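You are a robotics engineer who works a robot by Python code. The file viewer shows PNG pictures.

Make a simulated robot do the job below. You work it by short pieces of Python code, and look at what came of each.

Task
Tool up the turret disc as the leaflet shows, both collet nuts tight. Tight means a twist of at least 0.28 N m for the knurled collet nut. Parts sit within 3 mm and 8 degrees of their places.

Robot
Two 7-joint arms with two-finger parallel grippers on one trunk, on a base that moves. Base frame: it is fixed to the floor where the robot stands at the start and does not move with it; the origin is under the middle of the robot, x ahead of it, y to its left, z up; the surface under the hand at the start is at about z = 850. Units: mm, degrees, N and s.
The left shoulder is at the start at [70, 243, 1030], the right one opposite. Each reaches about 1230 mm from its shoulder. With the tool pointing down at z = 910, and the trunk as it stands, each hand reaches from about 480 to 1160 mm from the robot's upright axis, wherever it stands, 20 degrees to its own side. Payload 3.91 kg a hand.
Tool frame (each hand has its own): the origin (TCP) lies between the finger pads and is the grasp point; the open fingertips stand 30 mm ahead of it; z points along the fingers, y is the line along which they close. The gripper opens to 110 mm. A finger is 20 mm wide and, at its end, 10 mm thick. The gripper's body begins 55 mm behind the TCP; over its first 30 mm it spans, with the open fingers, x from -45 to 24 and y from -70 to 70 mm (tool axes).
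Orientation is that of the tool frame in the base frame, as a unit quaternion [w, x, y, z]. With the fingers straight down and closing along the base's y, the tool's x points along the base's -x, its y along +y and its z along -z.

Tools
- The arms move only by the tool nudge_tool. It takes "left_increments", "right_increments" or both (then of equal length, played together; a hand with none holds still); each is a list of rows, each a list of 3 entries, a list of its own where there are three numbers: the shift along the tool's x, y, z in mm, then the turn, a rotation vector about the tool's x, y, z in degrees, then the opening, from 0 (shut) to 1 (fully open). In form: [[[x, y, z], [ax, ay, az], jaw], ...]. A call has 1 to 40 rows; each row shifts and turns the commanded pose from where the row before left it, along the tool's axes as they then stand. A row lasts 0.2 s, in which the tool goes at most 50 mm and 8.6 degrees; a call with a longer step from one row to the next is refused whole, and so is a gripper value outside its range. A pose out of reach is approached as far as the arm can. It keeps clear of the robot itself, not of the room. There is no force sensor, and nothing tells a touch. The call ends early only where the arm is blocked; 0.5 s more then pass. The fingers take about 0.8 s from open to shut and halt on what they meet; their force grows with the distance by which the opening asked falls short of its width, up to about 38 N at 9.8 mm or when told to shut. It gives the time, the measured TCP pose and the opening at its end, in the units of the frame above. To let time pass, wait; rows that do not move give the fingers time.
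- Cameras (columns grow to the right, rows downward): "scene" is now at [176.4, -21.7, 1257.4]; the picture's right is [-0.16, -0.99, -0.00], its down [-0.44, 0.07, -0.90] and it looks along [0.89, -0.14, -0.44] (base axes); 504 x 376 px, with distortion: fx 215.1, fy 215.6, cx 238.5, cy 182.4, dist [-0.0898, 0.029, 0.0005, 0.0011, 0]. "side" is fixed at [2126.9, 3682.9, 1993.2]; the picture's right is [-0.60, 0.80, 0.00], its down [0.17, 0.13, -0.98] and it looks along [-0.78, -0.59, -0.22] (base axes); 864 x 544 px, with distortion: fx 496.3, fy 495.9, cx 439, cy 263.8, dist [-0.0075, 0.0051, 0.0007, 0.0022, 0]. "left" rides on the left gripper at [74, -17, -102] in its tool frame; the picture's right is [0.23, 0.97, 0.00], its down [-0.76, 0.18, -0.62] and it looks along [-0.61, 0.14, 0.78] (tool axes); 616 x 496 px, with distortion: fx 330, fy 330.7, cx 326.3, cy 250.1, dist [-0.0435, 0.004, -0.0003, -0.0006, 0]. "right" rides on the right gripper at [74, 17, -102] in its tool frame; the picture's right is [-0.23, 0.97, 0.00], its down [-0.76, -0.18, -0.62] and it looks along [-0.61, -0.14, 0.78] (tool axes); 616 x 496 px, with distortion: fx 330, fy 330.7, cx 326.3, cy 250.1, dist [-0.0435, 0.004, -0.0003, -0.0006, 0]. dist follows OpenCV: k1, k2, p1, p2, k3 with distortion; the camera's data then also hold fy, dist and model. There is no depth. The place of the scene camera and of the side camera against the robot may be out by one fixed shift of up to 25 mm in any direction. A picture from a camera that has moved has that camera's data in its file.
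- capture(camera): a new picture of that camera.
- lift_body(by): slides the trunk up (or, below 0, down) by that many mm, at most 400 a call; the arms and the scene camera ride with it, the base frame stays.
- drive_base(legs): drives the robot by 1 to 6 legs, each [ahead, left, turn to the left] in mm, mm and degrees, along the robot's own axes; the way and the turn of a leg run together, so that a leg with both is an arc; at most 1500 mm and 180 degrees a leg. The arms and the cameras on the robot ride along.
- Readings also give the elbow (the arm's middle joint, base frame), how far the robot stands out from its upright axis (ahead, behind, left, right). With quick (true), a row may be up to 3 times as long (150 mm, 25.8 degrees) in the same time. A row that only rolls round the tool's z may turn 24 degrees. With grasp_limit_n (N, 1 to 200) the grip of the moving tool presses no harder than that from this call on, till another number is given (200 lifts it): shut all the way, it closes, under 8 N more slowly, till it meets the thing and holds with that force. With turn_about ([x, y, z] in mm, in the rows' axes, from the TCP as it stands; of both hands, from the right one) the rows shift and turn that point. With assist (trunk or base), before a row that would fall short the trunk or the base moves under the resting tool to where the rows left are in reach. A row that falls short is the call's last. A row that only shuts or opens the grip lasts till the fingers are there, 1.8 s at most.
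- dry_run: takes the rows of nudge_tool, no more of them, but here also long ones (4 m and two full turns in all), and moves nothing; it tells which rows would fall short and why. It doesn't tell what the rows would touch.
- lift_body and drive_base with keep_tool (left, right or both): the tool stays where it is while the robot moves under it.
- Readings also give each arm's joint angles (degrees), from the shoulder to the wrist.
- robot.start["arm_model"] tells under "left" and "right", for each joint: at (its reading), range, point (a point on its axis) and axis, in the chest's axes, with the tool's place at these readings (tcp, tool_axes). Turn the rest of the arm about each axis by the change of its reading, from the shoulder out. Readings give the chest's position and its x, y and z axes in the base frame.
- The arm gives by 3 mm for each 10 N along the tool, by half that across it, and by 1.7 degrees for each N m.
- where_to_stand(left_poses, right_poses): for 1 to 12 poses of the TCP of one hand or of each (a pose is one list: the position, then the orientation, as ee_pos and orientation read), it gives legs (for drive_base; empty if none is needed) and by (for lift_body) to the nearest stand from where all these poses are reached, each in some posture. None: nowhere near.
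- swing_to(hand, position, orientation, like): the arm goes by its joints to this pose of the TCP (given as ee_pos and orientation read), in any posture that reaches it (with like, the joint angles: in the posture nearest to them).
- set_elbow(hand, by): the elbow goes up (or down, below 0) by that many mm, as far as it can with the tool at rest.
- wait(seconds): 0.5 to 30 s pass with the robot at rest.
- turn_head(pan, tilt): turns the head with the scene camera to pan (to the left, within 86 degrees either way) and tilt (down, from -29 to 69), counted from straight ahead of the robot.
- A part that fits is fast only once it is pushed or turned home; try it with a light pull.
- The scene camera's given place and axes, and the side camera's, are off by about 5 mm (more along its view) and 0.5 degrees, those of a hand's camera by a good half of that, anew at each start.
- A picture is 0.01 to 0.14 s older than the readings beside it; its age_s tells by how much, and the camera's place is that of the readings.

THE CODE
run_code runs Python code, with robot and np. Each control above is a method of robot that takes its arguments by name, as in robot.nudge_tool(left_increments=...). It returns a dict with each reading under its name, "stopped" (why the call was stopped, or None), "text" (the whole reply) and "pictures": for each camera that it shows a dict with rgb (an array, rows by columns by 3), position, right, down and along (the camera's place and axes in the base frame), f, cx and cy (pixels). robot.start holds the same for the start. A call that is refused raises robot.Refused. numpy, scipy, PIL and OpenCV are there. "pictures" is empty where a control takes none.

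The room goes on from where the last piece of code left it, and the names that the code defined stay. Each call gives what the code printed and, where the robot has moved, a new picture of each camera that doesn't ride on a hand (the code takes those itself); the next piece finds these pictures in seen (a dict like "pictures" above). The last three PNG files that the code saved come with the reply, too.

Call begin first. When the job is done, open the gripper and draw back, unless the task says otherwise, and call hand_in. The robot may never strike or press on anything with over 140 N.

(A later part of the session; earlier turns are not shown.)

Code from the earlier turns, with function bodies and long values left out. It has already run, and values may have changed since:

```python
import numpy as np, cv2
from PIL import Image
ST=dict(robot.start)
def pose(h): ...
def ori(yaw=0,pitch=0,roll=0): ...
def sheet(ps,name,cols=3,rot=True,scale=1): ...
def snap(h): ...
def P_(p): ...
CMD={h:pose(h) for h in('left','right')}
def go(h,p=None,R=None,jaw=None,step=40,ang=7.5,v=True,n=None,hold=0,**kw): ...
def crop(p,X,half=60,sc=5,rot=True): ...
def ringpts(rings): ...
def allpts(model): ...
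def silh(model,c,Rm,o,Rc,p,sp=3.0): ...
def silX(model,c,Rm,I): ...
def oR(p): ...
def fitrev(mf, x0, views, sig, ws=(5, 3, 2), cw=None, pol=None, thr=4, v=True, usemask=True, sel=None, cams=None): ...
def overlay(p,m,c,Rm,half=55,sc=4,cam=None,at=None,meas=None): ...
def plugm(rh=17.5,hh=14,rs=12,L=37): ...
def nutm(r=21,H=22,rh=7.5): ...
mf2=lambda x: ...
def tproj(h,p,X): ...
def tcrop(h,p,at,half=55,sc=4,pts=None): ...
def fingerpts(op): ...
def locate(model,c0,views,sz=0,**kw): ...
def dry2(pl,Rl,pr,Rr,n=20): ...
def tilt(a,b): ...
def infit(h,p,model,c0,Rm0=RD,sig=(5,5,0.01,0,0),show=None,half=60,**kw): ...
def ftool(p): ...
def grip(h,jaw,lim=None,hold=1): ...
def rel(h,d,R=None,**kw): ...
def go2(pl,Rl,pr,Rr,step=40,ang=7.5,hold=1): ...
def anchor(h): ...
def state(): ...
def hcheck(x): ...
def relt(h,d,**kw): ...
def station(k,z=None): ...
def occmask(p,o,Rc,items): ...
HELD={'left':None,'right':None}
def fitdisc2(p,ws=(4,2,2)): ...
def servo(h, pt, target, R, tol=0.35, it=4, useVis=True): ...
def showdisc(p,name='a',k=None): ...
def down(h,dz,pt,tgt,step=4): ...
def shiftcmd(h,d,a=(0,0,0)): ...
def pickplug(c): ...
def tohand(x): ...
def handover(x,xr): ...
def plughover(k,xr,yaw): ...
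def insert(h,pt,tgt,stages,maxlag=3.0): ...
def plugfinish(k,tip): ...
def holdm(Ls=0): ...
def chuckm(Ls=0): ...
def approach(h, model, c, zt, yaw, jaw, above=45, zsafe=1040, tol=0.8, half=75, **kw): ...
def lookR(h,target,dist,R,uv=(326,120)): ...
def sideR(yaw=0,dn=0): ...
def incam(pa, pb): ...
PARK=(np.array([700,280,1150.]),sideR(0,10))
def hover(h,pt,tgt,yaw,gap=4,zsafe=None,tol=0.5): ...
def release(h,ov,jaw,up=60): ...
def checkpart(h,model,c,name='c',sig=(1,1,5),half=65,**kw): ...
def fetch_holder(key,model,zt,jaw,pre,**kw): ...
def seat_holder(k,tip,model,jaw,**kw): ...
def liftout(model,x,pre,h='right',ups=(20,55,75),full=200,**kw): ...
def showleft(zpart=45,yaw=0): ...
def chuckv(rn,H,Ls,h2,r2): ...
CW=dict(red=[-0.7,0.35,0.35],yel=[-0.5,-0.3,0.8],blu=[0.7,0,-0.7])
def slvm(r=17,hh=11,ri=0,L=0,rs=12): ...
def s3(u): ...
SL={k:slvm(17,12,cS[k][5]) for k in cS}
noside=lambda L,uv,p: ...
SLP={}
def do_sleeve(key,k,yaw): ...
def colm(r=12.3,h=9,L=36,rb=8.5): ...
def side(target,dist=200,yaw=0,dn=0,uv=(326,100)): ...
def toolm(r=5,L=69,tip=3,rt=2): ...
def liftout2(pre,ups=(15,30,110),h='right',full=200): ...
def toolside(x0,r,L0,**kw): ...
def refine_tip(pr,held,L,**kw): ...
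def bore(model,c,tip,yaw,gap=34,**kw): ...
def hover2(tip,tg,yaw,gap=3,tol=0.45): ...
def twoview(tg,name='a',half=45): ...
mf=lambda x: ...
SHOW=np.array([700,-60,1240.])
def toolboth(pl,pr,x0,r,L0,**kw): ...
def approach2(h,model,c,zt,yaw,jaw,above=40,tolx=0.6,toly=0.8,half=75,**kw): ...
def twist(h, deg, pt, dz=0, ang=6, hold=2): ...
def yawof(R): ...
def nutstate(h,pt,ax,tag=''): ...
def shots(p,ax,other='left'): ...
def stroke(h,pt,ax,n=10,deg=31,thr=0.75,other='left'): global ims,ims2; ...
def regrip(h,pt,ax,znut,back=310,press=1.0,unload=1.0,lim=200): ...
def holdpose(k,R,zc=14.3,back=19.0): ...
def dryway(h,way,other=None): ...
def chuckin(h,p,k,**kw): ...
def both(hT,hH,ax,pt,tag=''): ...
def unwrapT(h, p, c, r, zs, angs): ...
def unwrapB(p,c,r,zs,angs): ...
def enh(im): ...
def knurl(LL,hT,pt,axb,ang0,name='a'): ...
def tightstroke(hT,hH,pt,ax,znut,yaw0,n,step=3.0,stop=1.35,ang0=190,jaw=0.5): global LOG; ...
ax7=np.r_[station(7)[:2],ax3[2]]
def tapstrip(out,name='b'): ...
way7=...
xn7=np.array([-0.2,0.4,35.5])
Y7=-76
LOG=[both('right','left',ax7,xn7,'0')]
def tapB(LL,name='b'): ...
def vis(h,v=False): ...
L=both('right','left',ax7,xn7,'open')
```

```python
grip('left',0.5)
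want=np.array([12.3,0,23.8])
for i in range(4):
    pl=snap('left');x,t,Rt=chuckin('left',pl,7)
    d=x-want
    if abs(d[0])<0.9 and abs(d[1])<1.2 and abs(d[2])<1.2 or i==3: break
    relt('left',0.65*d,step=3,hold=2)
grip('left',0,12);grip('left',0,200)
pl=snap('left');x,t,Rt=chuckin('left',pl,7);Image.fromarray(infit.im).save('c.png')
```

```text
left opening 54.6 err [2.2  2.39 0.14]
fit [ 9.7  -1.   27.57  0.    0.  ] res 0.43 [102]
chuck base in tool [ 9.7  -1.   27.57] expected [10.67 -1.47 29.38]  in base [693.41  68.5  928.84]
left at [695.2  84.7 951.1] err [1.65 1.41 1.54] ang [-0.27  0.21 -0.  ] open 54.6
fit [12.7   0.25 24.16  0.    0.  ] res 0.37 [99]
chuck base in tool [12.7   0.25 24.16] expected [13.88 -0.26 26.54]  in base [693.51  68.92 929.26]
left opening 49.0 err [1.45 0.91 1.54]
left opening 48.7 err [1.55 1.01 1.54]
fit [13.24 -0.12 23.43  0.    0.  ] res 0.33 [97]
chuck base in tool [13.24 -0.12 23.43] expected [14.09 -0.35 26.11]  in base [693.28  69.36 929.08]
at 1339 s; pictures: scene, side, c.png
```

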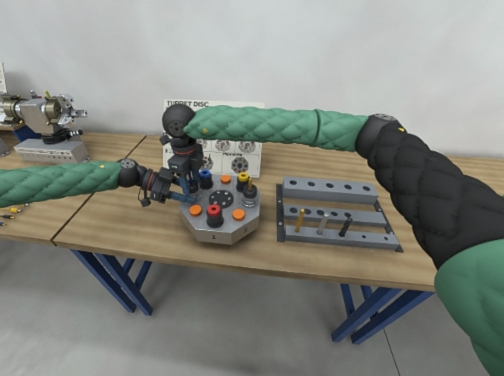

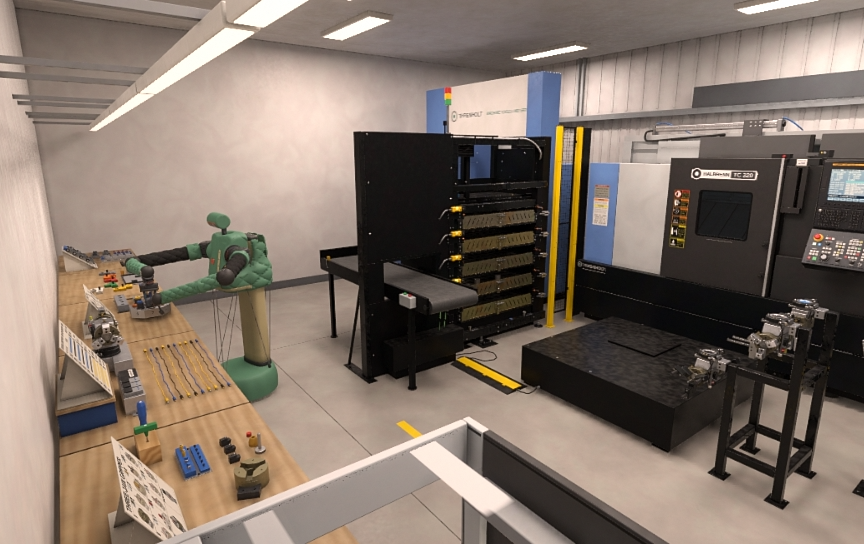

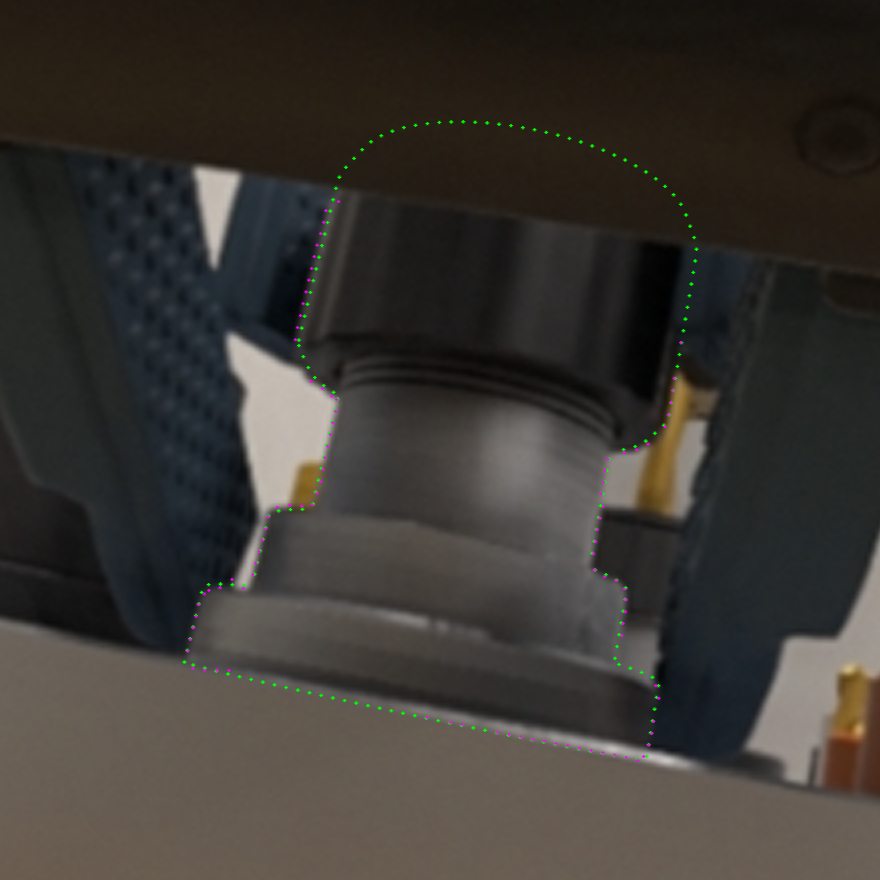

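```python
tightstroke('right','left',xn7,ax7,-10.5,-88.7,11,ang0=90,stop=1.15);tapB(LOG)
```

```text
right opening 49.1 err [-2.92 -0.56  2.69]
open yaw -120.42 cmd -120.00 nut [ -0.31  -0.38 -10.99] rot [ 0.16  0.02 -0.42] read [ 0.11  0.08 -0.41] | hold [1.55 1.01 1.54] [-0.48 -0.18 -0.03] op 49.1 48.7
right opening 54.9 err [-2.92 -0.66  2.79]
 servo err [-0.07  0.29  0.06] [ 0.02 -0.11  0.37]
right opening 48.3 err [-2.58 -0.05  2.59]
right opening 41.2 err [-2.68 -0.25  2.49]
right opening 41.1 err [-2.68 -0.15  2.49]
0 yaw -89.10 cmd -88.70 nut [ -0.18   0.03 -11.31] rot [ 0.33  0.04 -0.4 ] read [ 0.3   0.02 -0.41] | hold [1.55 1.11 1.44] [-0.59 -0.2   0.08] op 41.1 48.7
1 yaw -90.87 cmd -91.70 nut [ -0.23   0.12 -11.08] rot [ 0.38 -0.    0.83] read [0.3  0.01 0.89] | hold [1.65 1.31 1.44] [-0.53 -0.3  -0.83] op 41.1 48.7
2 yaw -94.08 cmd -94.70 nut [ -0.11   0.07 -11.1 ] rot [0.41 0.03 0.62] read [0.38 0.07 0.65] | hold [1.65 1.21 1.44] [-0.53 -0.3  -0.83] op 41.1 48.7
3 yaw -96.86 cmd -97.70 nut [ -0.18   0.13 -11.17] rot [0.43 0.03 0.84] read [0.37 0.05 0.89] | hold [1.65 1.21 1.44] [-0.53 -0.3  -0.83] op 41.1 48.7
4 yaw -100.06 cmd -100.70 nut [ -0.18   0.06 -11.15] rot [ 0.46 -0.07  0.64] read [ 0.44 -0.05  0.63] | hold [1.65 1.21 1.44] [-0.64 -0.27 -0.94] op 41.1 48.7
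5 yaw -102.91 cmd -103.70 nut [ -0.05  -0.02 -11.46] rot [ 0.42 -0.13  0.79] read [ 0.35 -0.14  0.79] | hold [1.65 1.11 1.44] [-0.64 -0.27 -0.94] op 41.1 48.7
6 yaw -106.01 cmd -106.70 nut [ -0.11   0.05 -11.26] rot [ 0.44 -0.11  0.69] read [ 0.43 -0.09  0.76] | hold [1.65 1.11 1.44] [-0.64 -0.27 -0.94] op 41.1 48.7
7 yaw -108.79 cmd -109.70 nut [ -0.05  -0.04 -11.34] rot [ 0.46 -0.17  0.91] read [ 0.42 -0.1   0.89] | hold [1.65 1.11 1.44] [-0.64 -0.27 -0.94] op 41.1 48.7
8 yaw -111.76 cmd -112.70 nut [  0.01   0.05 -11.4 ] rot [ 0.31 -0.1   0.94] read [ 0.35 -0.03  0.94] | hold [1.65 1.11 1.44] [-0.57 -0.2  -0.99] op 41.1 48.7
9 yaw -114.86 cmd -115.70 nut [ -0.11   0.1  -11.34] rot [ 0.34 -0.18  0.84] read [ 0.24 -0.1   0.89] | hold [1.65 1.11 1.44] [-0.57 -0.2  -0.99] op 41.1 48.7
10 yaw -117.64 cmd -118.70 nut [ -0.17   0.15 -11.39] rot [ 0.3  -0.17  1.06] read [ 0.23 -0.11  1.12] | hold [1.65 1.11 1.44] [-0.57 -0.2  -0.99] op 41.1 48.7
11 yaw -120.59 cmd -121.70 nut [ -0.13   0.17 -11.27] rot [ 0.27 -0.14  1.11] read [ 0.22 -0.12  1.13] | hold [1.65 1.01 1.44] [-0.64 -0.22 -1.16] op 41.1 48.7
at 1352 s; pictures: scene, side, a.png, b.png
```

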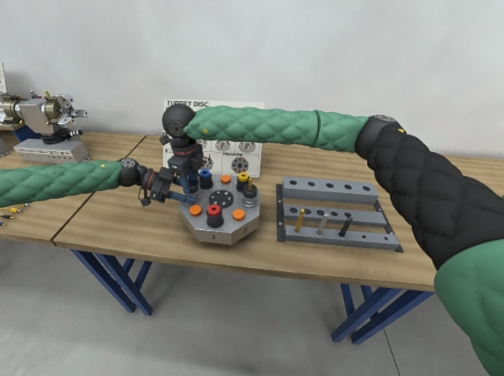

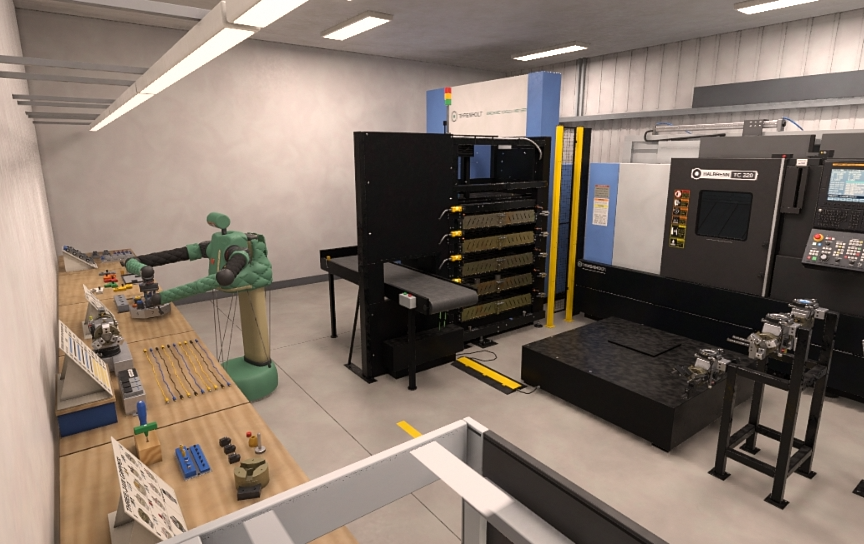

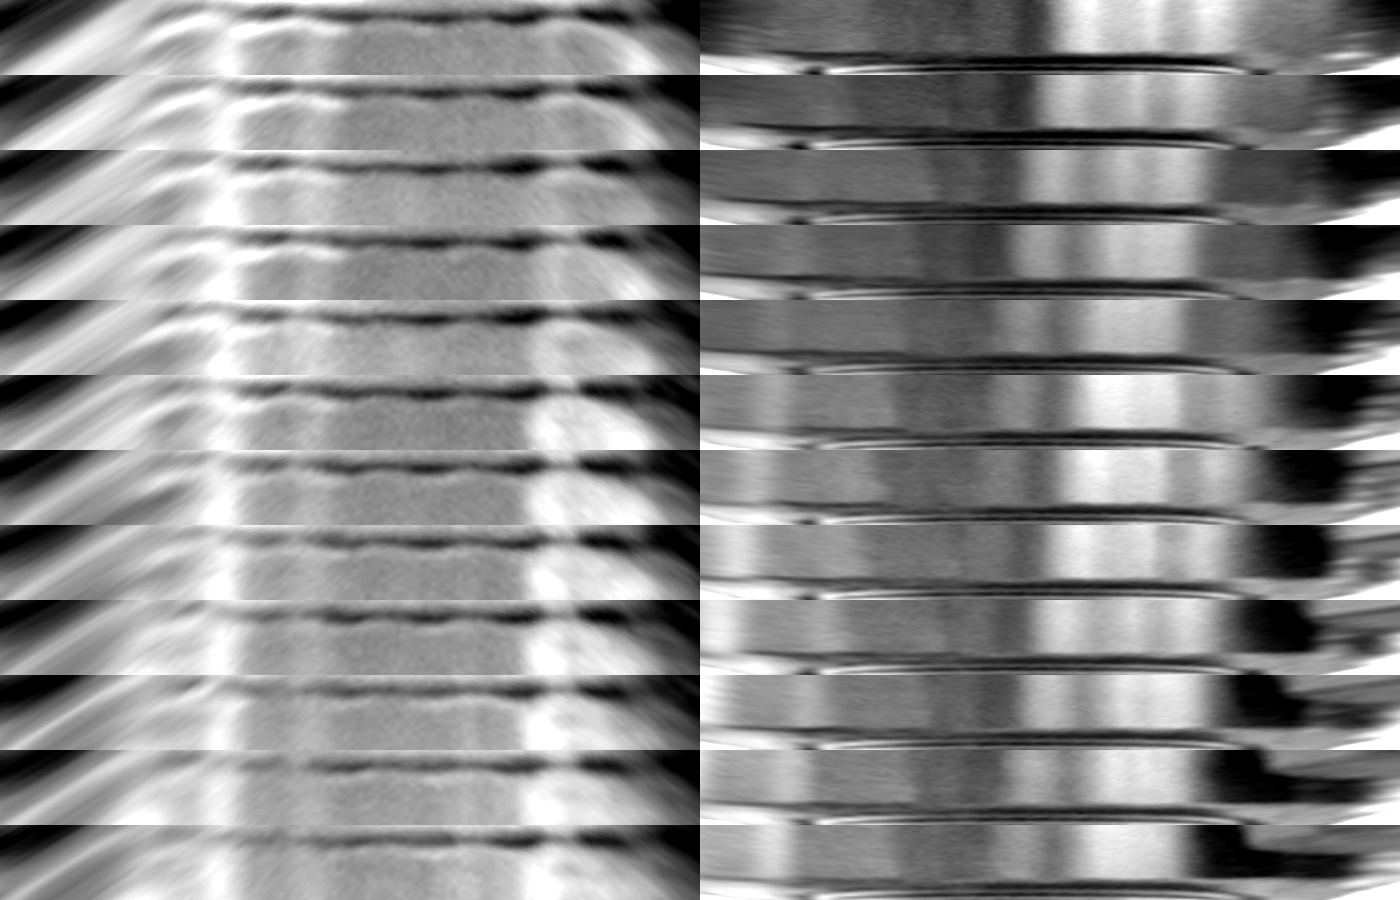

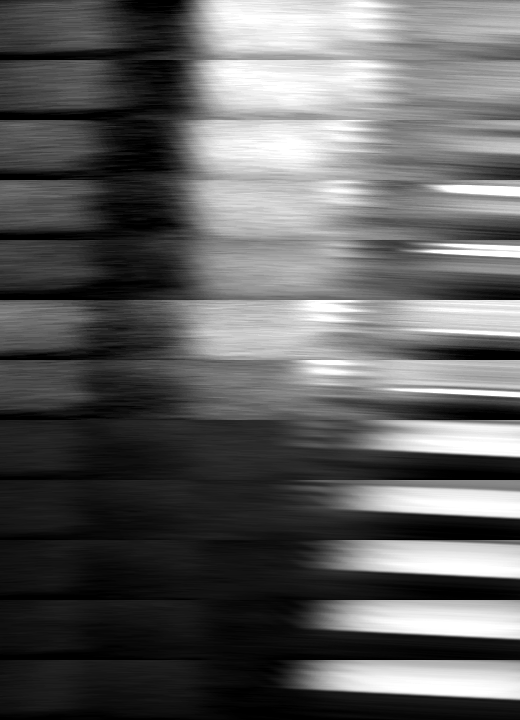

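```python
grip('right',0.45);L=both('right','left',ax7,xn7,'open');grip('right',0.5)
twist('right',-16,xn7,ang=8)
rel('right',[0,0,30],step=10,v=False);rel('right',[0,0,135],step=20,hold=1)
grip('left',0.5);grip('left',0.57)
relt('left',[-1.0,0,-6],step=3,hold=1,v=False)
go('left',*way7[5],step=12,hold=2);state()
pl=snap('left');x,t,Rt=chuckin('left',pl,7);Image.fromarray(infit.im).save('a.png')
t,Rt,p=vis('right',True);sheet([p],'b',cols=1,scale=2)
```

```text
right opening 49.1 err [-2.94  0.04  2.99]
open yaw -121.76 cmd -121.70 nut [ -0.08   0.32 -10.61] rot [ 0.29 -0.16 -0.06] read [ 0.38 -0.17 -0.05] | hold [1.35 1.21 1.44] [-0.59 -0.2   0.08] op 49.1 48.7
right opening 55.3 err [-2.84  0.04  2.49]
right at [ 692.6   64.4 1162.9] err [-2.2  -2.63  2.19] ang [ 0.29  0.1  -0.31] open 55.3
left opening 54.6 err [1.55 1.31 1.04]
left opening 62.7 err [1.45 1.51 1.64]
left at [705.2 149.7 979.5] err [ 1.07  1.6  -0.04] ang [-0.18 -0.13 -0.08] open 62.7
L [88.7, 56.6, -106.1, 108.1, -25.8, 43.0, 92.0] [395.6, 673.9, 1212.7] R [93.6, 23.0, -79.8, 104.7, -84.0, 100.1, 8.5] [581.9, -419.1, 1267.5] chest [12.5, 3.1, 1227.8]
fit [13.   -0.57 96.43  0.    0.  ] res 0.43 [123]
chuck base in tool [13.   -0.57 96.43] expected [12.7  -1.09 97.5 ]  in base [693.44  68.35 927.38]
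vis [ 692.66   65.89 1162.82] res 0.19 154 [-0.66 -0.22  0.25  0.   -0.05 -0.01]
at 1361 s; pictures: scene, side, a.png, b.png
```

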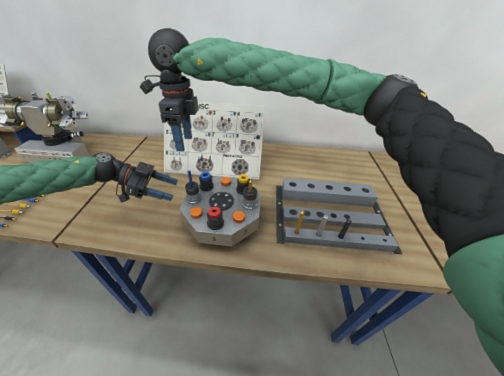

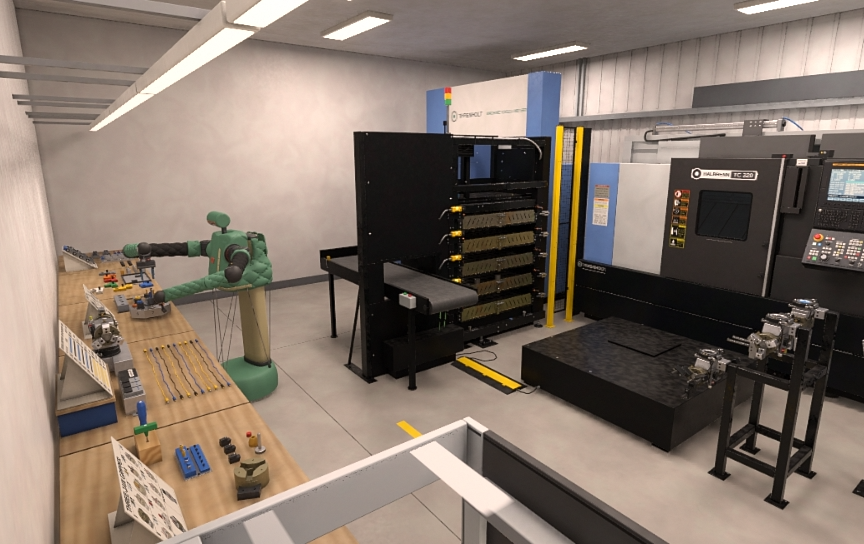

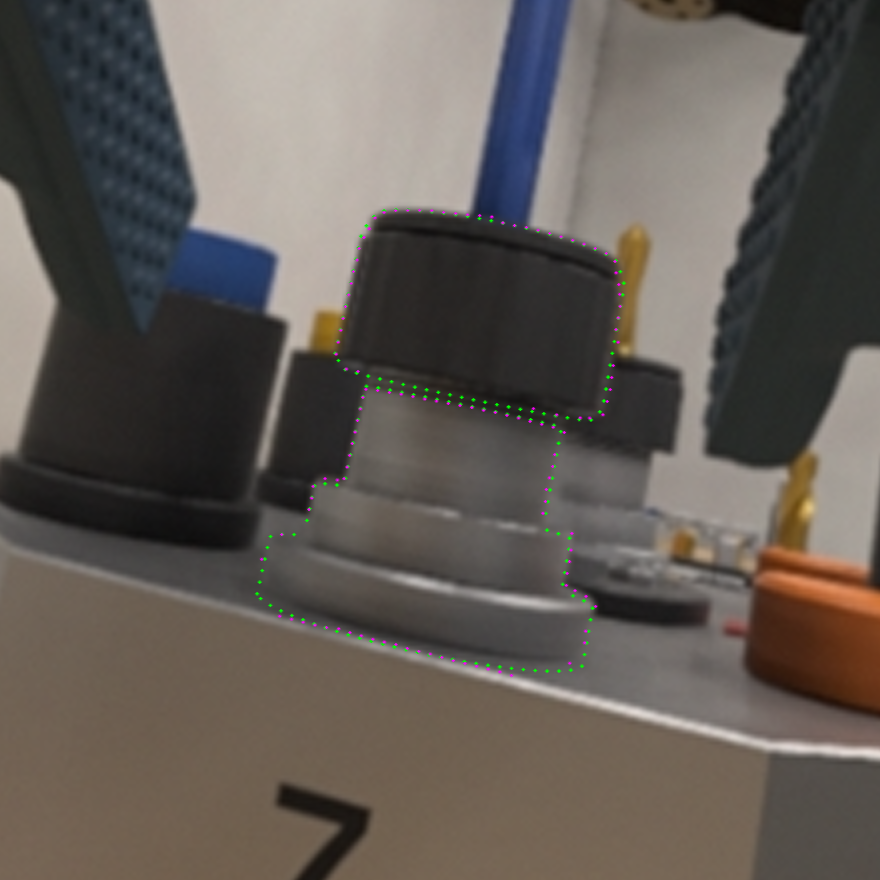

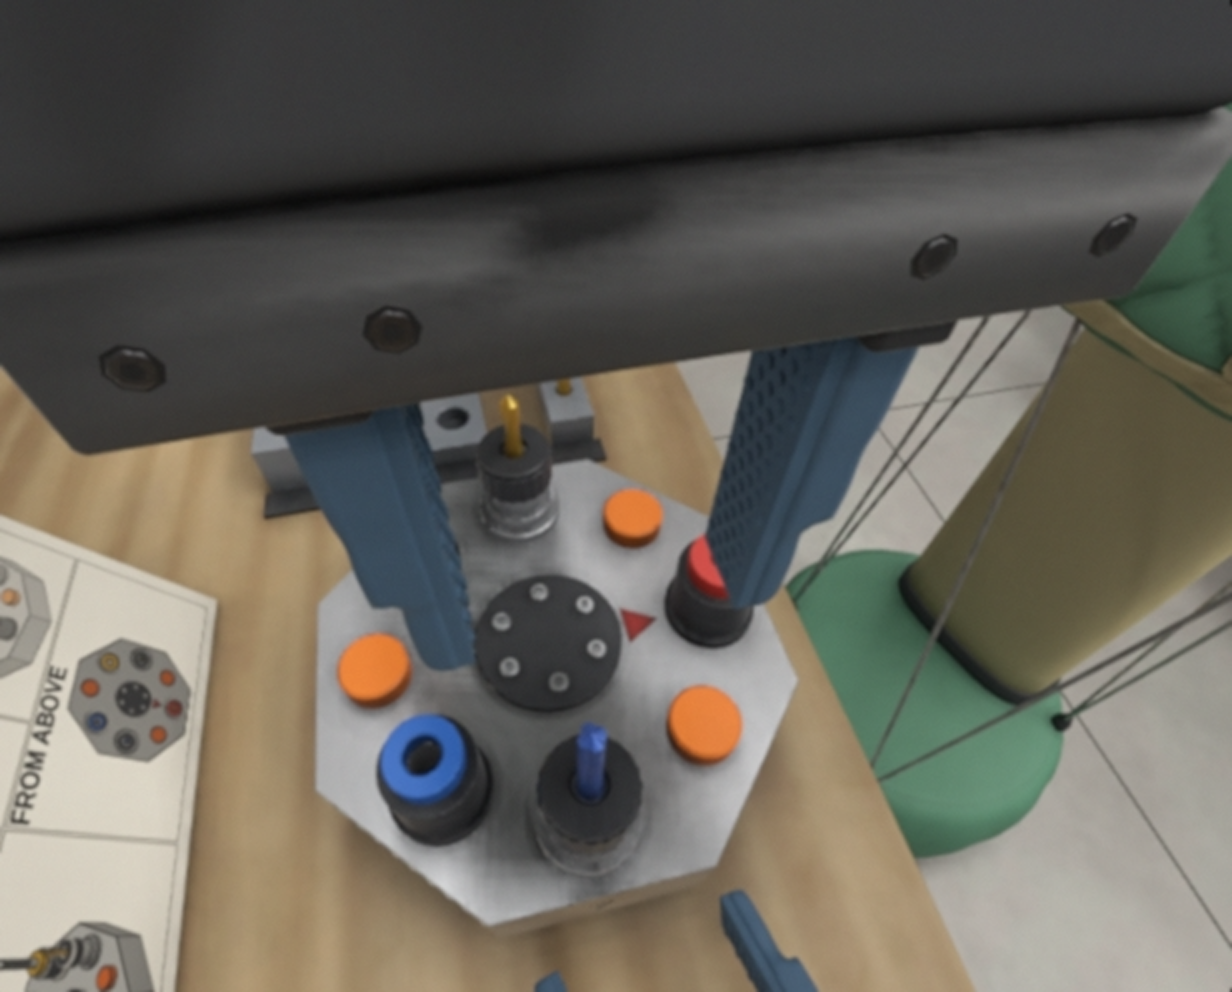

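```python
go('right',[640,-150,1200],ori(-106),v=False)
for q,Rq in [way7[4],way7[3],way7[2],way7[1],(np.array([690.,280,1155]),ori(0)),PARK]:
    go('left',q,Rq,jaw=1.0 if q[2]>1140 else None,v=False)
state()
print(CW,SLP,SL,SHOW)
TOOLS=dict(mill=np.array([505.8,-371.6,957.]),ream=np.array([524.5,-305.8,966.]),drill=np.array([543.8,-239.9,978.]))
go('right',[530,-300,1120],ori(-106),jaw=0.4,hold=1);state()
p1=snap('right');sheet([p1],'a',cols=1,scale=2)
```

```text
L [93.1, 71.7, -96.9, 110.0, -9.9, 51.4, -87.9] [272.9, 743.8, 1224.5] R [98.1, 46.9, -78.4, 119.6, -76.6, 101.9, 0.6] [460.0, -612.0, 1281.7] chest [10.5, 1.9, 1218.6]
{'red': [-0.7, 0.35, 0.35], 'yel': [-0.5, -0.3, 0.8], 'blu': [0.7, 0, -0.7]} {6: array([747.84,  23.08, 983.22]), 4: array([ 713.47, -101.58,  983.33]), 1: array([579.26,   4.38, 983.7 ])} {'red': {'pieces': [[(16.2, -12), (17, -11.2), (17, -0.8), (16.2, 0)]], 'rims': [(np.float64(6.3311973494706315), -0.5, 1)]}, 'yel': {'pieces': [[(16.2, -12), (17, -11.2), (17, -0.8), (16.2, 0)]], 'rims': [(np.float64(7.2370277252882245), -0.5, 1)]}, 'blu': {'pieces': [[(16.2, -12), (17, -11.2), (17, -0.8), (16.2, 0)]], 'rims': [(np.float64(8.396873265666482), -0.5, 1)]}} [ 700.  -60. 1240.]
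right at [ 527.  -301.3 1120. ] err [-3.  -1.3  0. ] ang [ 0.44  0.18 -0.26] open 43.9
L [94.4, 71.5, -98.6, 109.7, -9.1, 51.5, -88.6] [276.5, 744.7, 1227.3] R [93.2, 70.4, -80.2, 135.8, -80.1, 97.5, -7.6] [284.4, -741.5, 1238.6] chest [10.1, 1.4, 1217.3]
at 1382 s; pictures: scene, side, a.png
```

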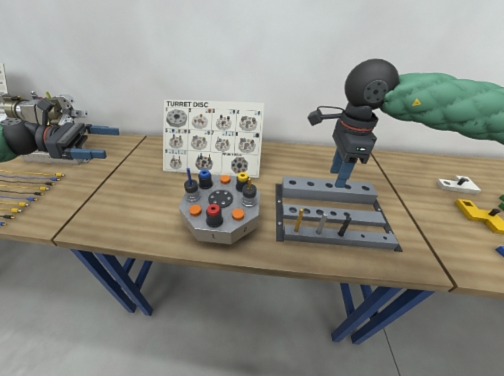

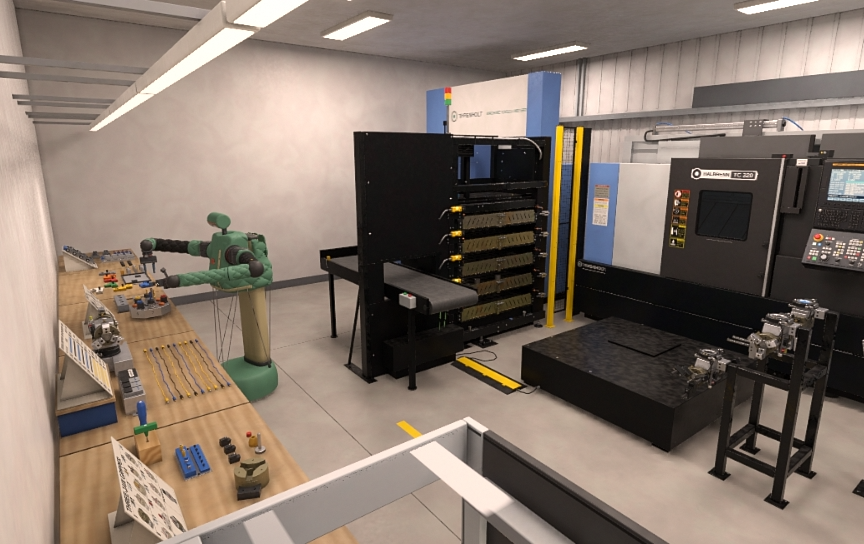

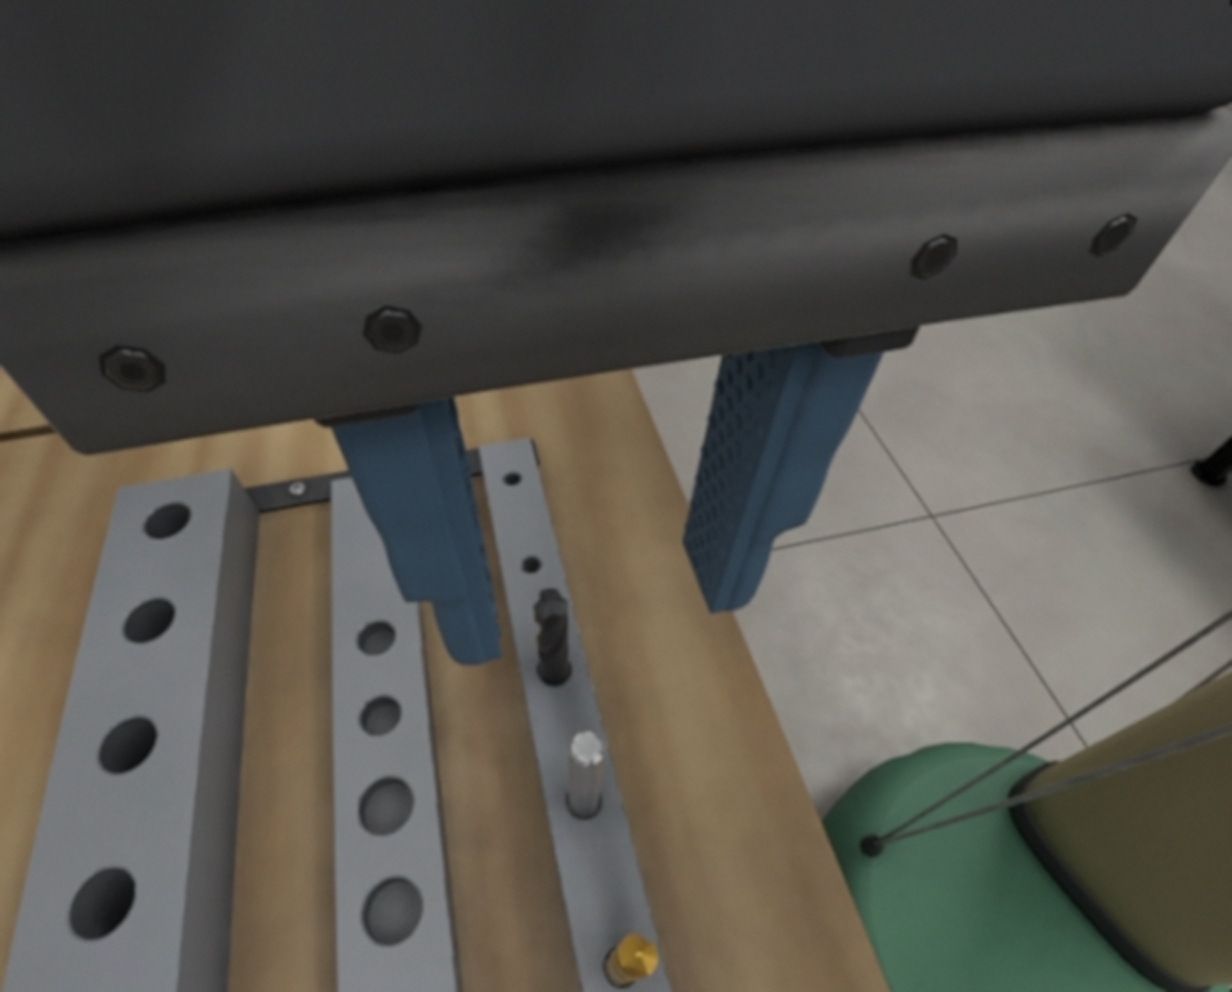

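```python
MM=toolm(7.9,72,1,7)
x=approach('right',MM,TOOLS['mill'],1.0,-106,0.36,above=45,zsafe=1060,pol=1,half=80);state()
```

```text
fit [ 1.66  5.87 45.79  0.    0.  ] res 0.29 [35]
Traceback (most recent call last):
  File "code146", line 2, in <module>
    x=approach('right',MM,TOOLS['mill'],1.0,-106,0.36,above=45,zsafe=1060,pol=1,half=80);state()
  File "code48", line 19, in approach
    assert np.hypot(*x[:2])<6
           ^^^^^^^^^^^^^^^^^^
AssertionError
at 1385 s; pictures: scene, side
```

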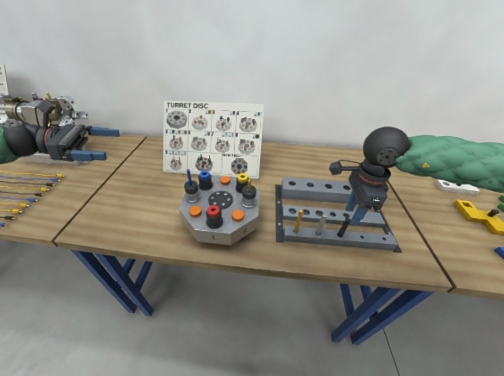

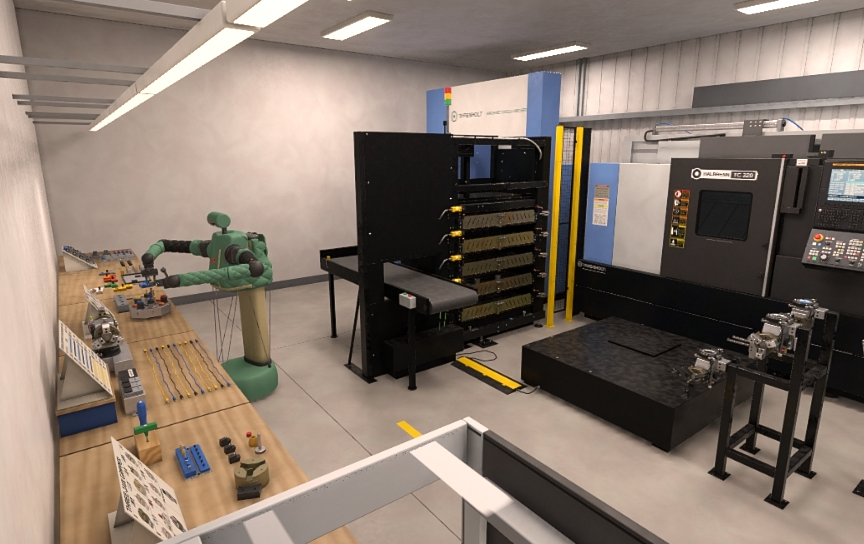

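```python
p=snap('right');t,Rt=ftool(p);print(t,CMD['right'][0],pose('right')[0]);state()
i0=infit.im
x=infit('right',p,MM,[1.66,5.87,45.8],half=80,pol=1);print(t+Rt@x[:3])
sheet([i0,infit.im],'a',cols=2)
```

```text
[ 499.79 -370.86 1002.83] [ 505.8 -371.6 1003. ] [ 499.7 -370.3 1003.2]
L [92.7, 71.6, -97.1, 109.6, -9.7, 51.5, -88.5] [273.6, 745.0, 1230.0] R [80.9, 81.1, -84.2, 138.0, -93.2, 88.4, -16.9] [186.5, -773.2, 1208.8] chest [8.1, 0.7, 1225.7]
fit [ 3.96  6.18 45.8   0.    0.  ] res 0.59 [42]
[ 506.61 -368.42  957.01]
at 1385 s; pictures: a.png
```

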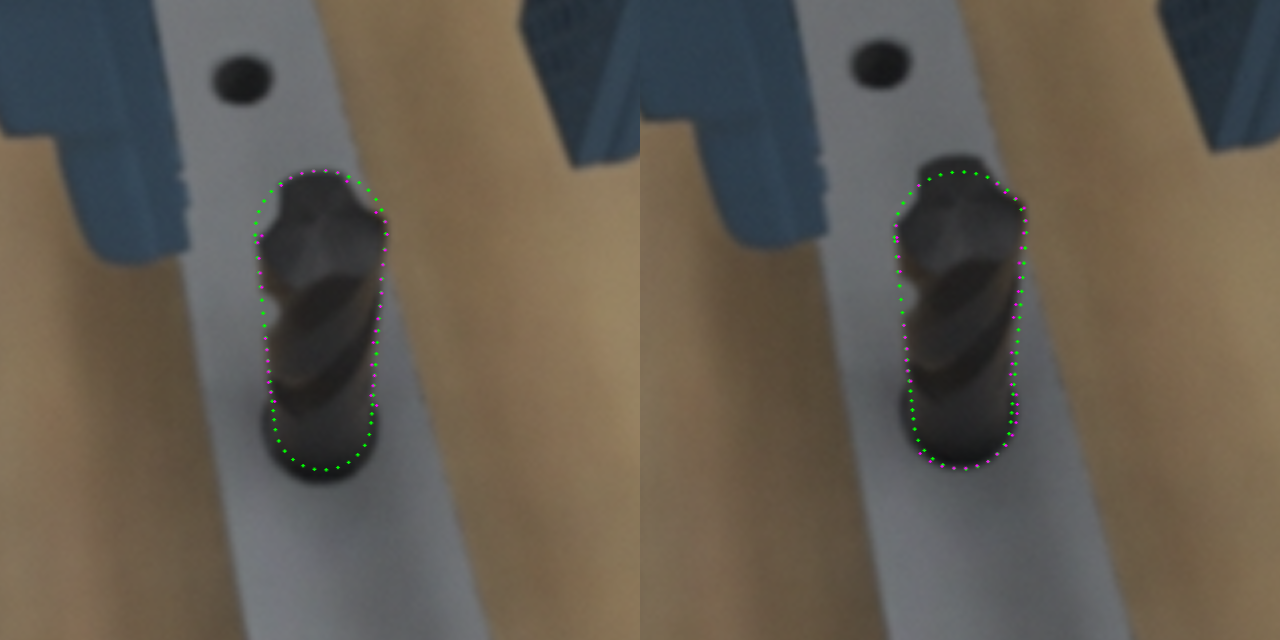

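```python
CMD['right']=(t.copy(),Rt.copy())
x=approach2('right',MM,np.array([505.9,-370.8,957.]),1.0,-106,0.36,above=40,tolx=1.0,half=80,pol=1,sel=lambda L,uv,p:L[:,2]>-62);state()
```

```text
fit [ 0.04 -0.41 41.88  0.    0.  ] res 0.24 [35]
fit [ 0.52 -0.73 -0.13  0.    0.  ] res 0.23 [49]
  part in base [ 506.23 -370.81  957.  ] tilt [-0.11 -0.02 -0.22]
L [94.2, 71.7, -97.7, 109.7, -9.5, 51.7, -87.8] [276.1, 745.5, 1222.7] R [78.8, 80.2, -86.9, 137.0, -97.6, 85.8, -16.7] [196.7, -769.7, 1190.9] chest [8.0, 0.7, 1213.2]
at 1388 s; pictures: scene, side, a.png
```

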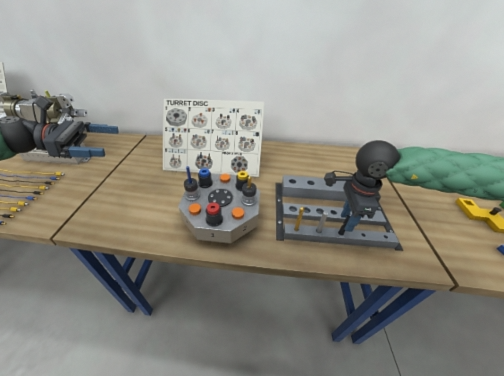

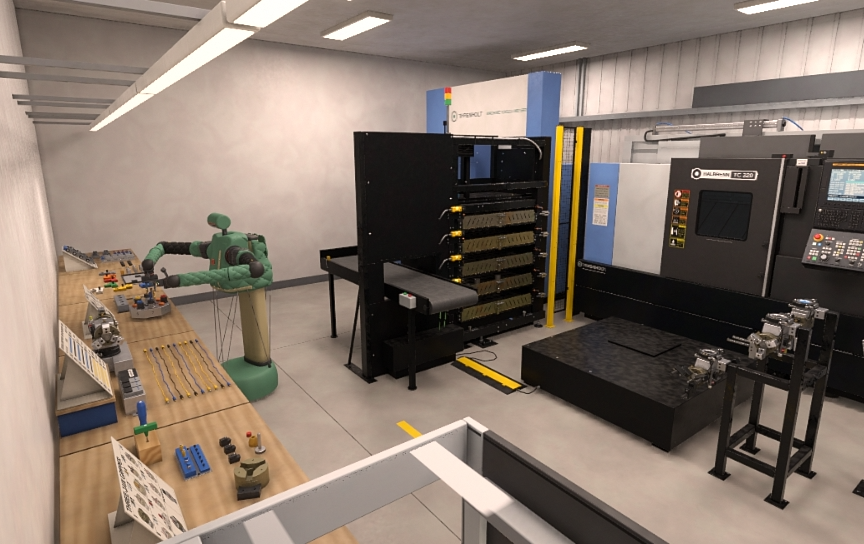

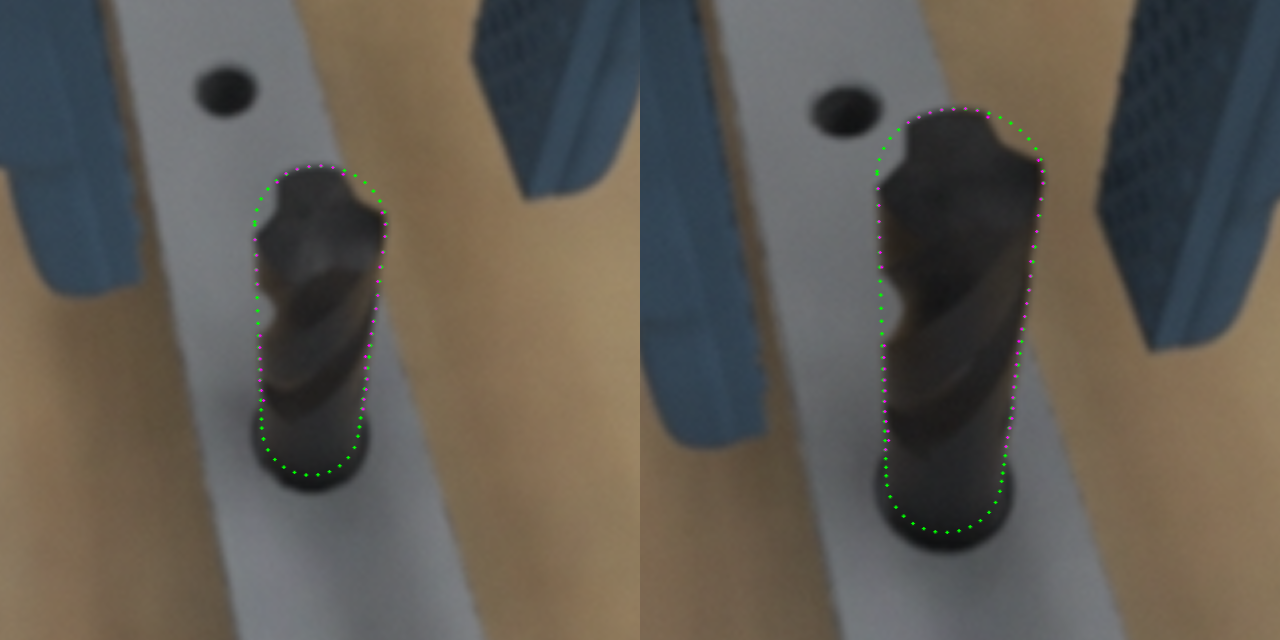

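```python
relt('right',[0.3,-1.0,0],hold=2,v=False)
p=snap('right');t,Rt=ftool(p);x0=infit('right',p,MM,[0.3,0.2,t[2]-957],half=80,pol=1,sel=lambda L,uv,p:L[:,2]>-62)
liftout2(0.22,ups=(15,30,120))
print(ST['right_opening'])
go('right',[520,-340,1240],v=False)
xs,tip,mm,pl,pr=toolside(x0[:3],7.9,103,pol=1)
```

```text
fit [-0.5   0.25  0.2   0.    0.  ] res 0.22 [51]
right opening 24.0 err [ 1.55 -0.57 -1.22]
right opening 15.6 err [ 1.75 -0.37 -0.42]
right opening 15.1 err [ 1.85 -0.47 -0.42]
15.1
fit [ -0.12   0.35   0.2    0.     0.02 104.85   7.74] res 0.07 [89]
tip [ -0.08   0.35 105.05]
at 1403 s; pictures: scene, side, a.png
```

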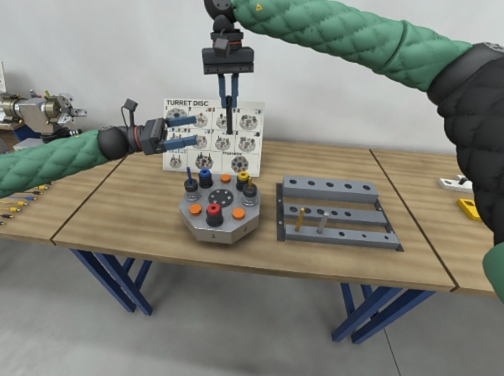

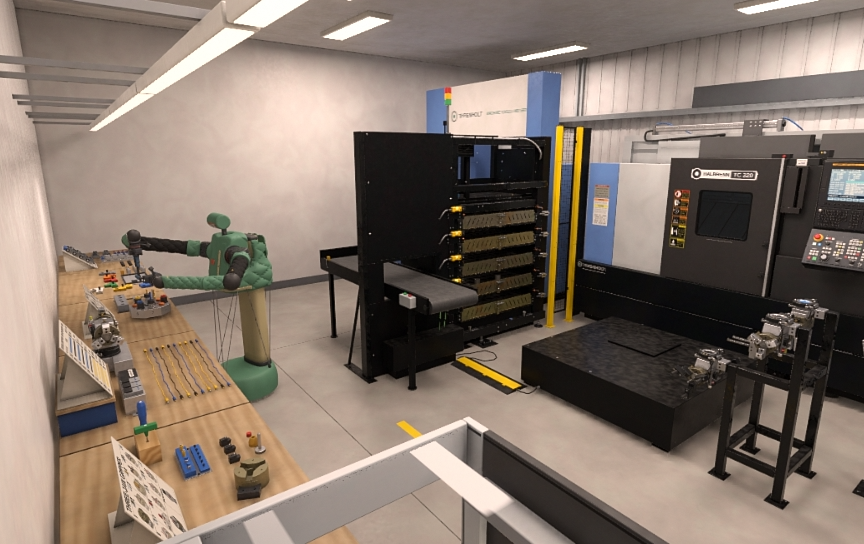

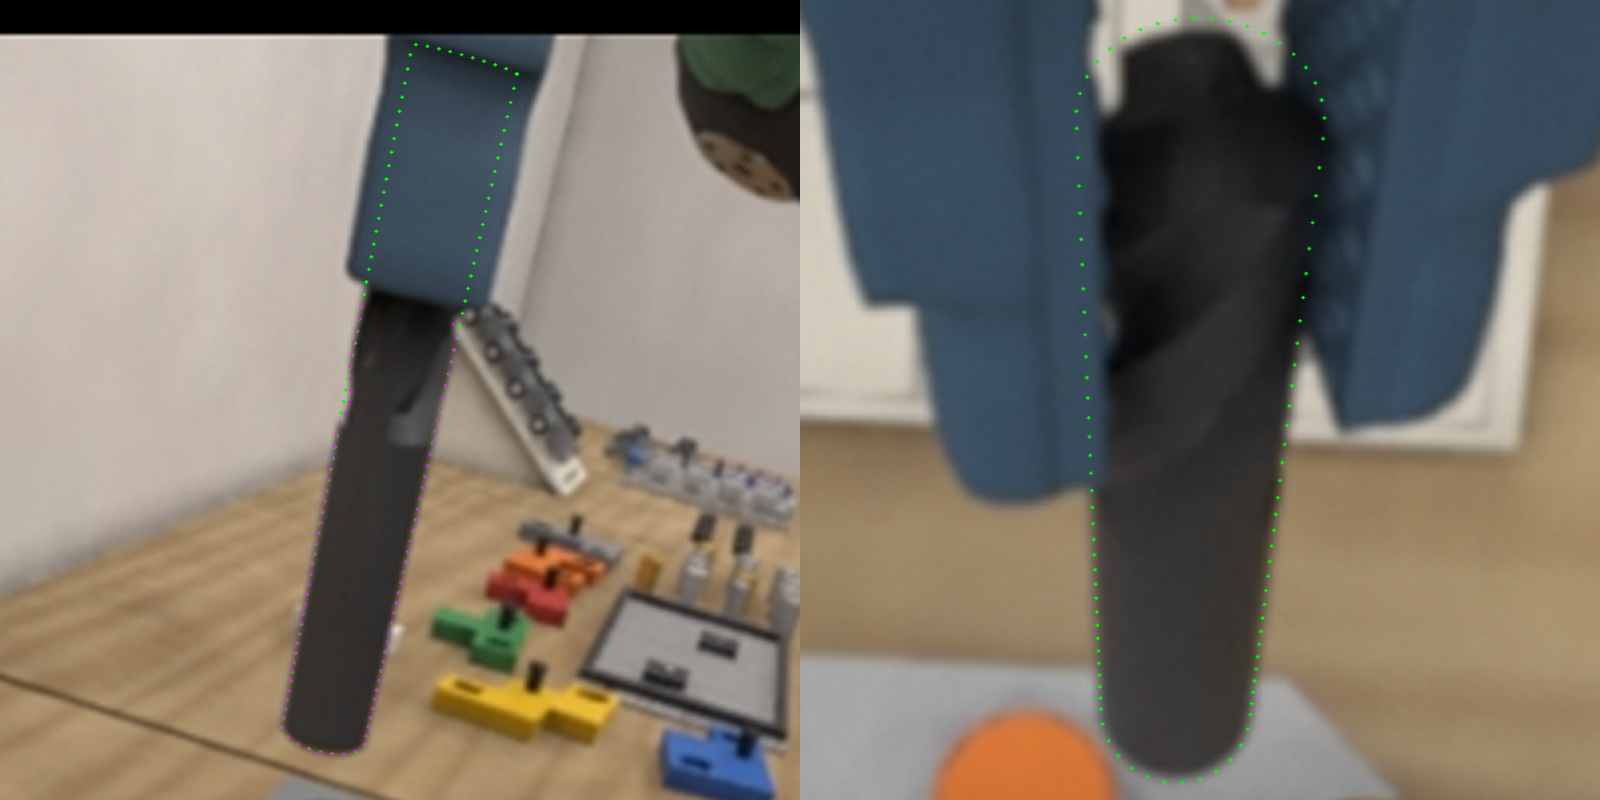

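```python
xs,tip,mm=toolboth(pl,pr,xs[:3],7.75,105,pol=1)
HELD['right']=mm
tg=SLP[6].copy()
W6=lookR('left',tg+[0,0,5],300,sideR(-8,8));print(W6[0])
go('left',[720,260,1120],sideR(-4,8),v=False);go('left',*W6,step=25,hold=1);state()
c6=bore(SL['blu'],SLP[6],tip,0,gap=34,cw=CW['blu'],usemask=False);state()
pl_,p_=twoview(SLP[6]+[0,0,15])
```

```text
fit [  0.     0.38   0.2    0.02  -0.08 103.78   7.76] res 0.08 [74, 48]
tip [ -0.14   0.34 103.98]
[ 774.11  197.58 1025.66]
left at [ 773.1  198.1 1026.4] err [-1.01  0.52  0.74] ang [-0.41  0.1   0.42] open 109.5
L [81.0, 56.5, -95.0, 96.3, -7.9, 56.2, -99.6] [392.8, 673.3, 1166.7] R [101.3, 34.7, -80.1, 107.2, -76.7, 102.5, -105.1] [523.3, -520.6, 1320.3] chest [11.8, 1.4, 1221.9]
vis [ 749.12   21.52 1124.35] res 0.13 60 [ 1.03 -0.09  0.1  -0.    0.04  0.03]
fit [747.93  22.71 983.22] res 0.16 [88]
bore offset [ 0.09 -0.37  0.  ]
L [81.6, 56.7, -95.0, 96.7, -8.0, 56.1, -99.0] [393.7, 673.9, 1165.0] R [98.1, 26.5, -88.6, 100.6, -82.6, 93.5, -105.5] [563.5, -452.4, 1285.4] chest [12.4, 3.7, 1214.3]
at 1410 s; pictures: scene, side, b.png, c.png, a.png
```

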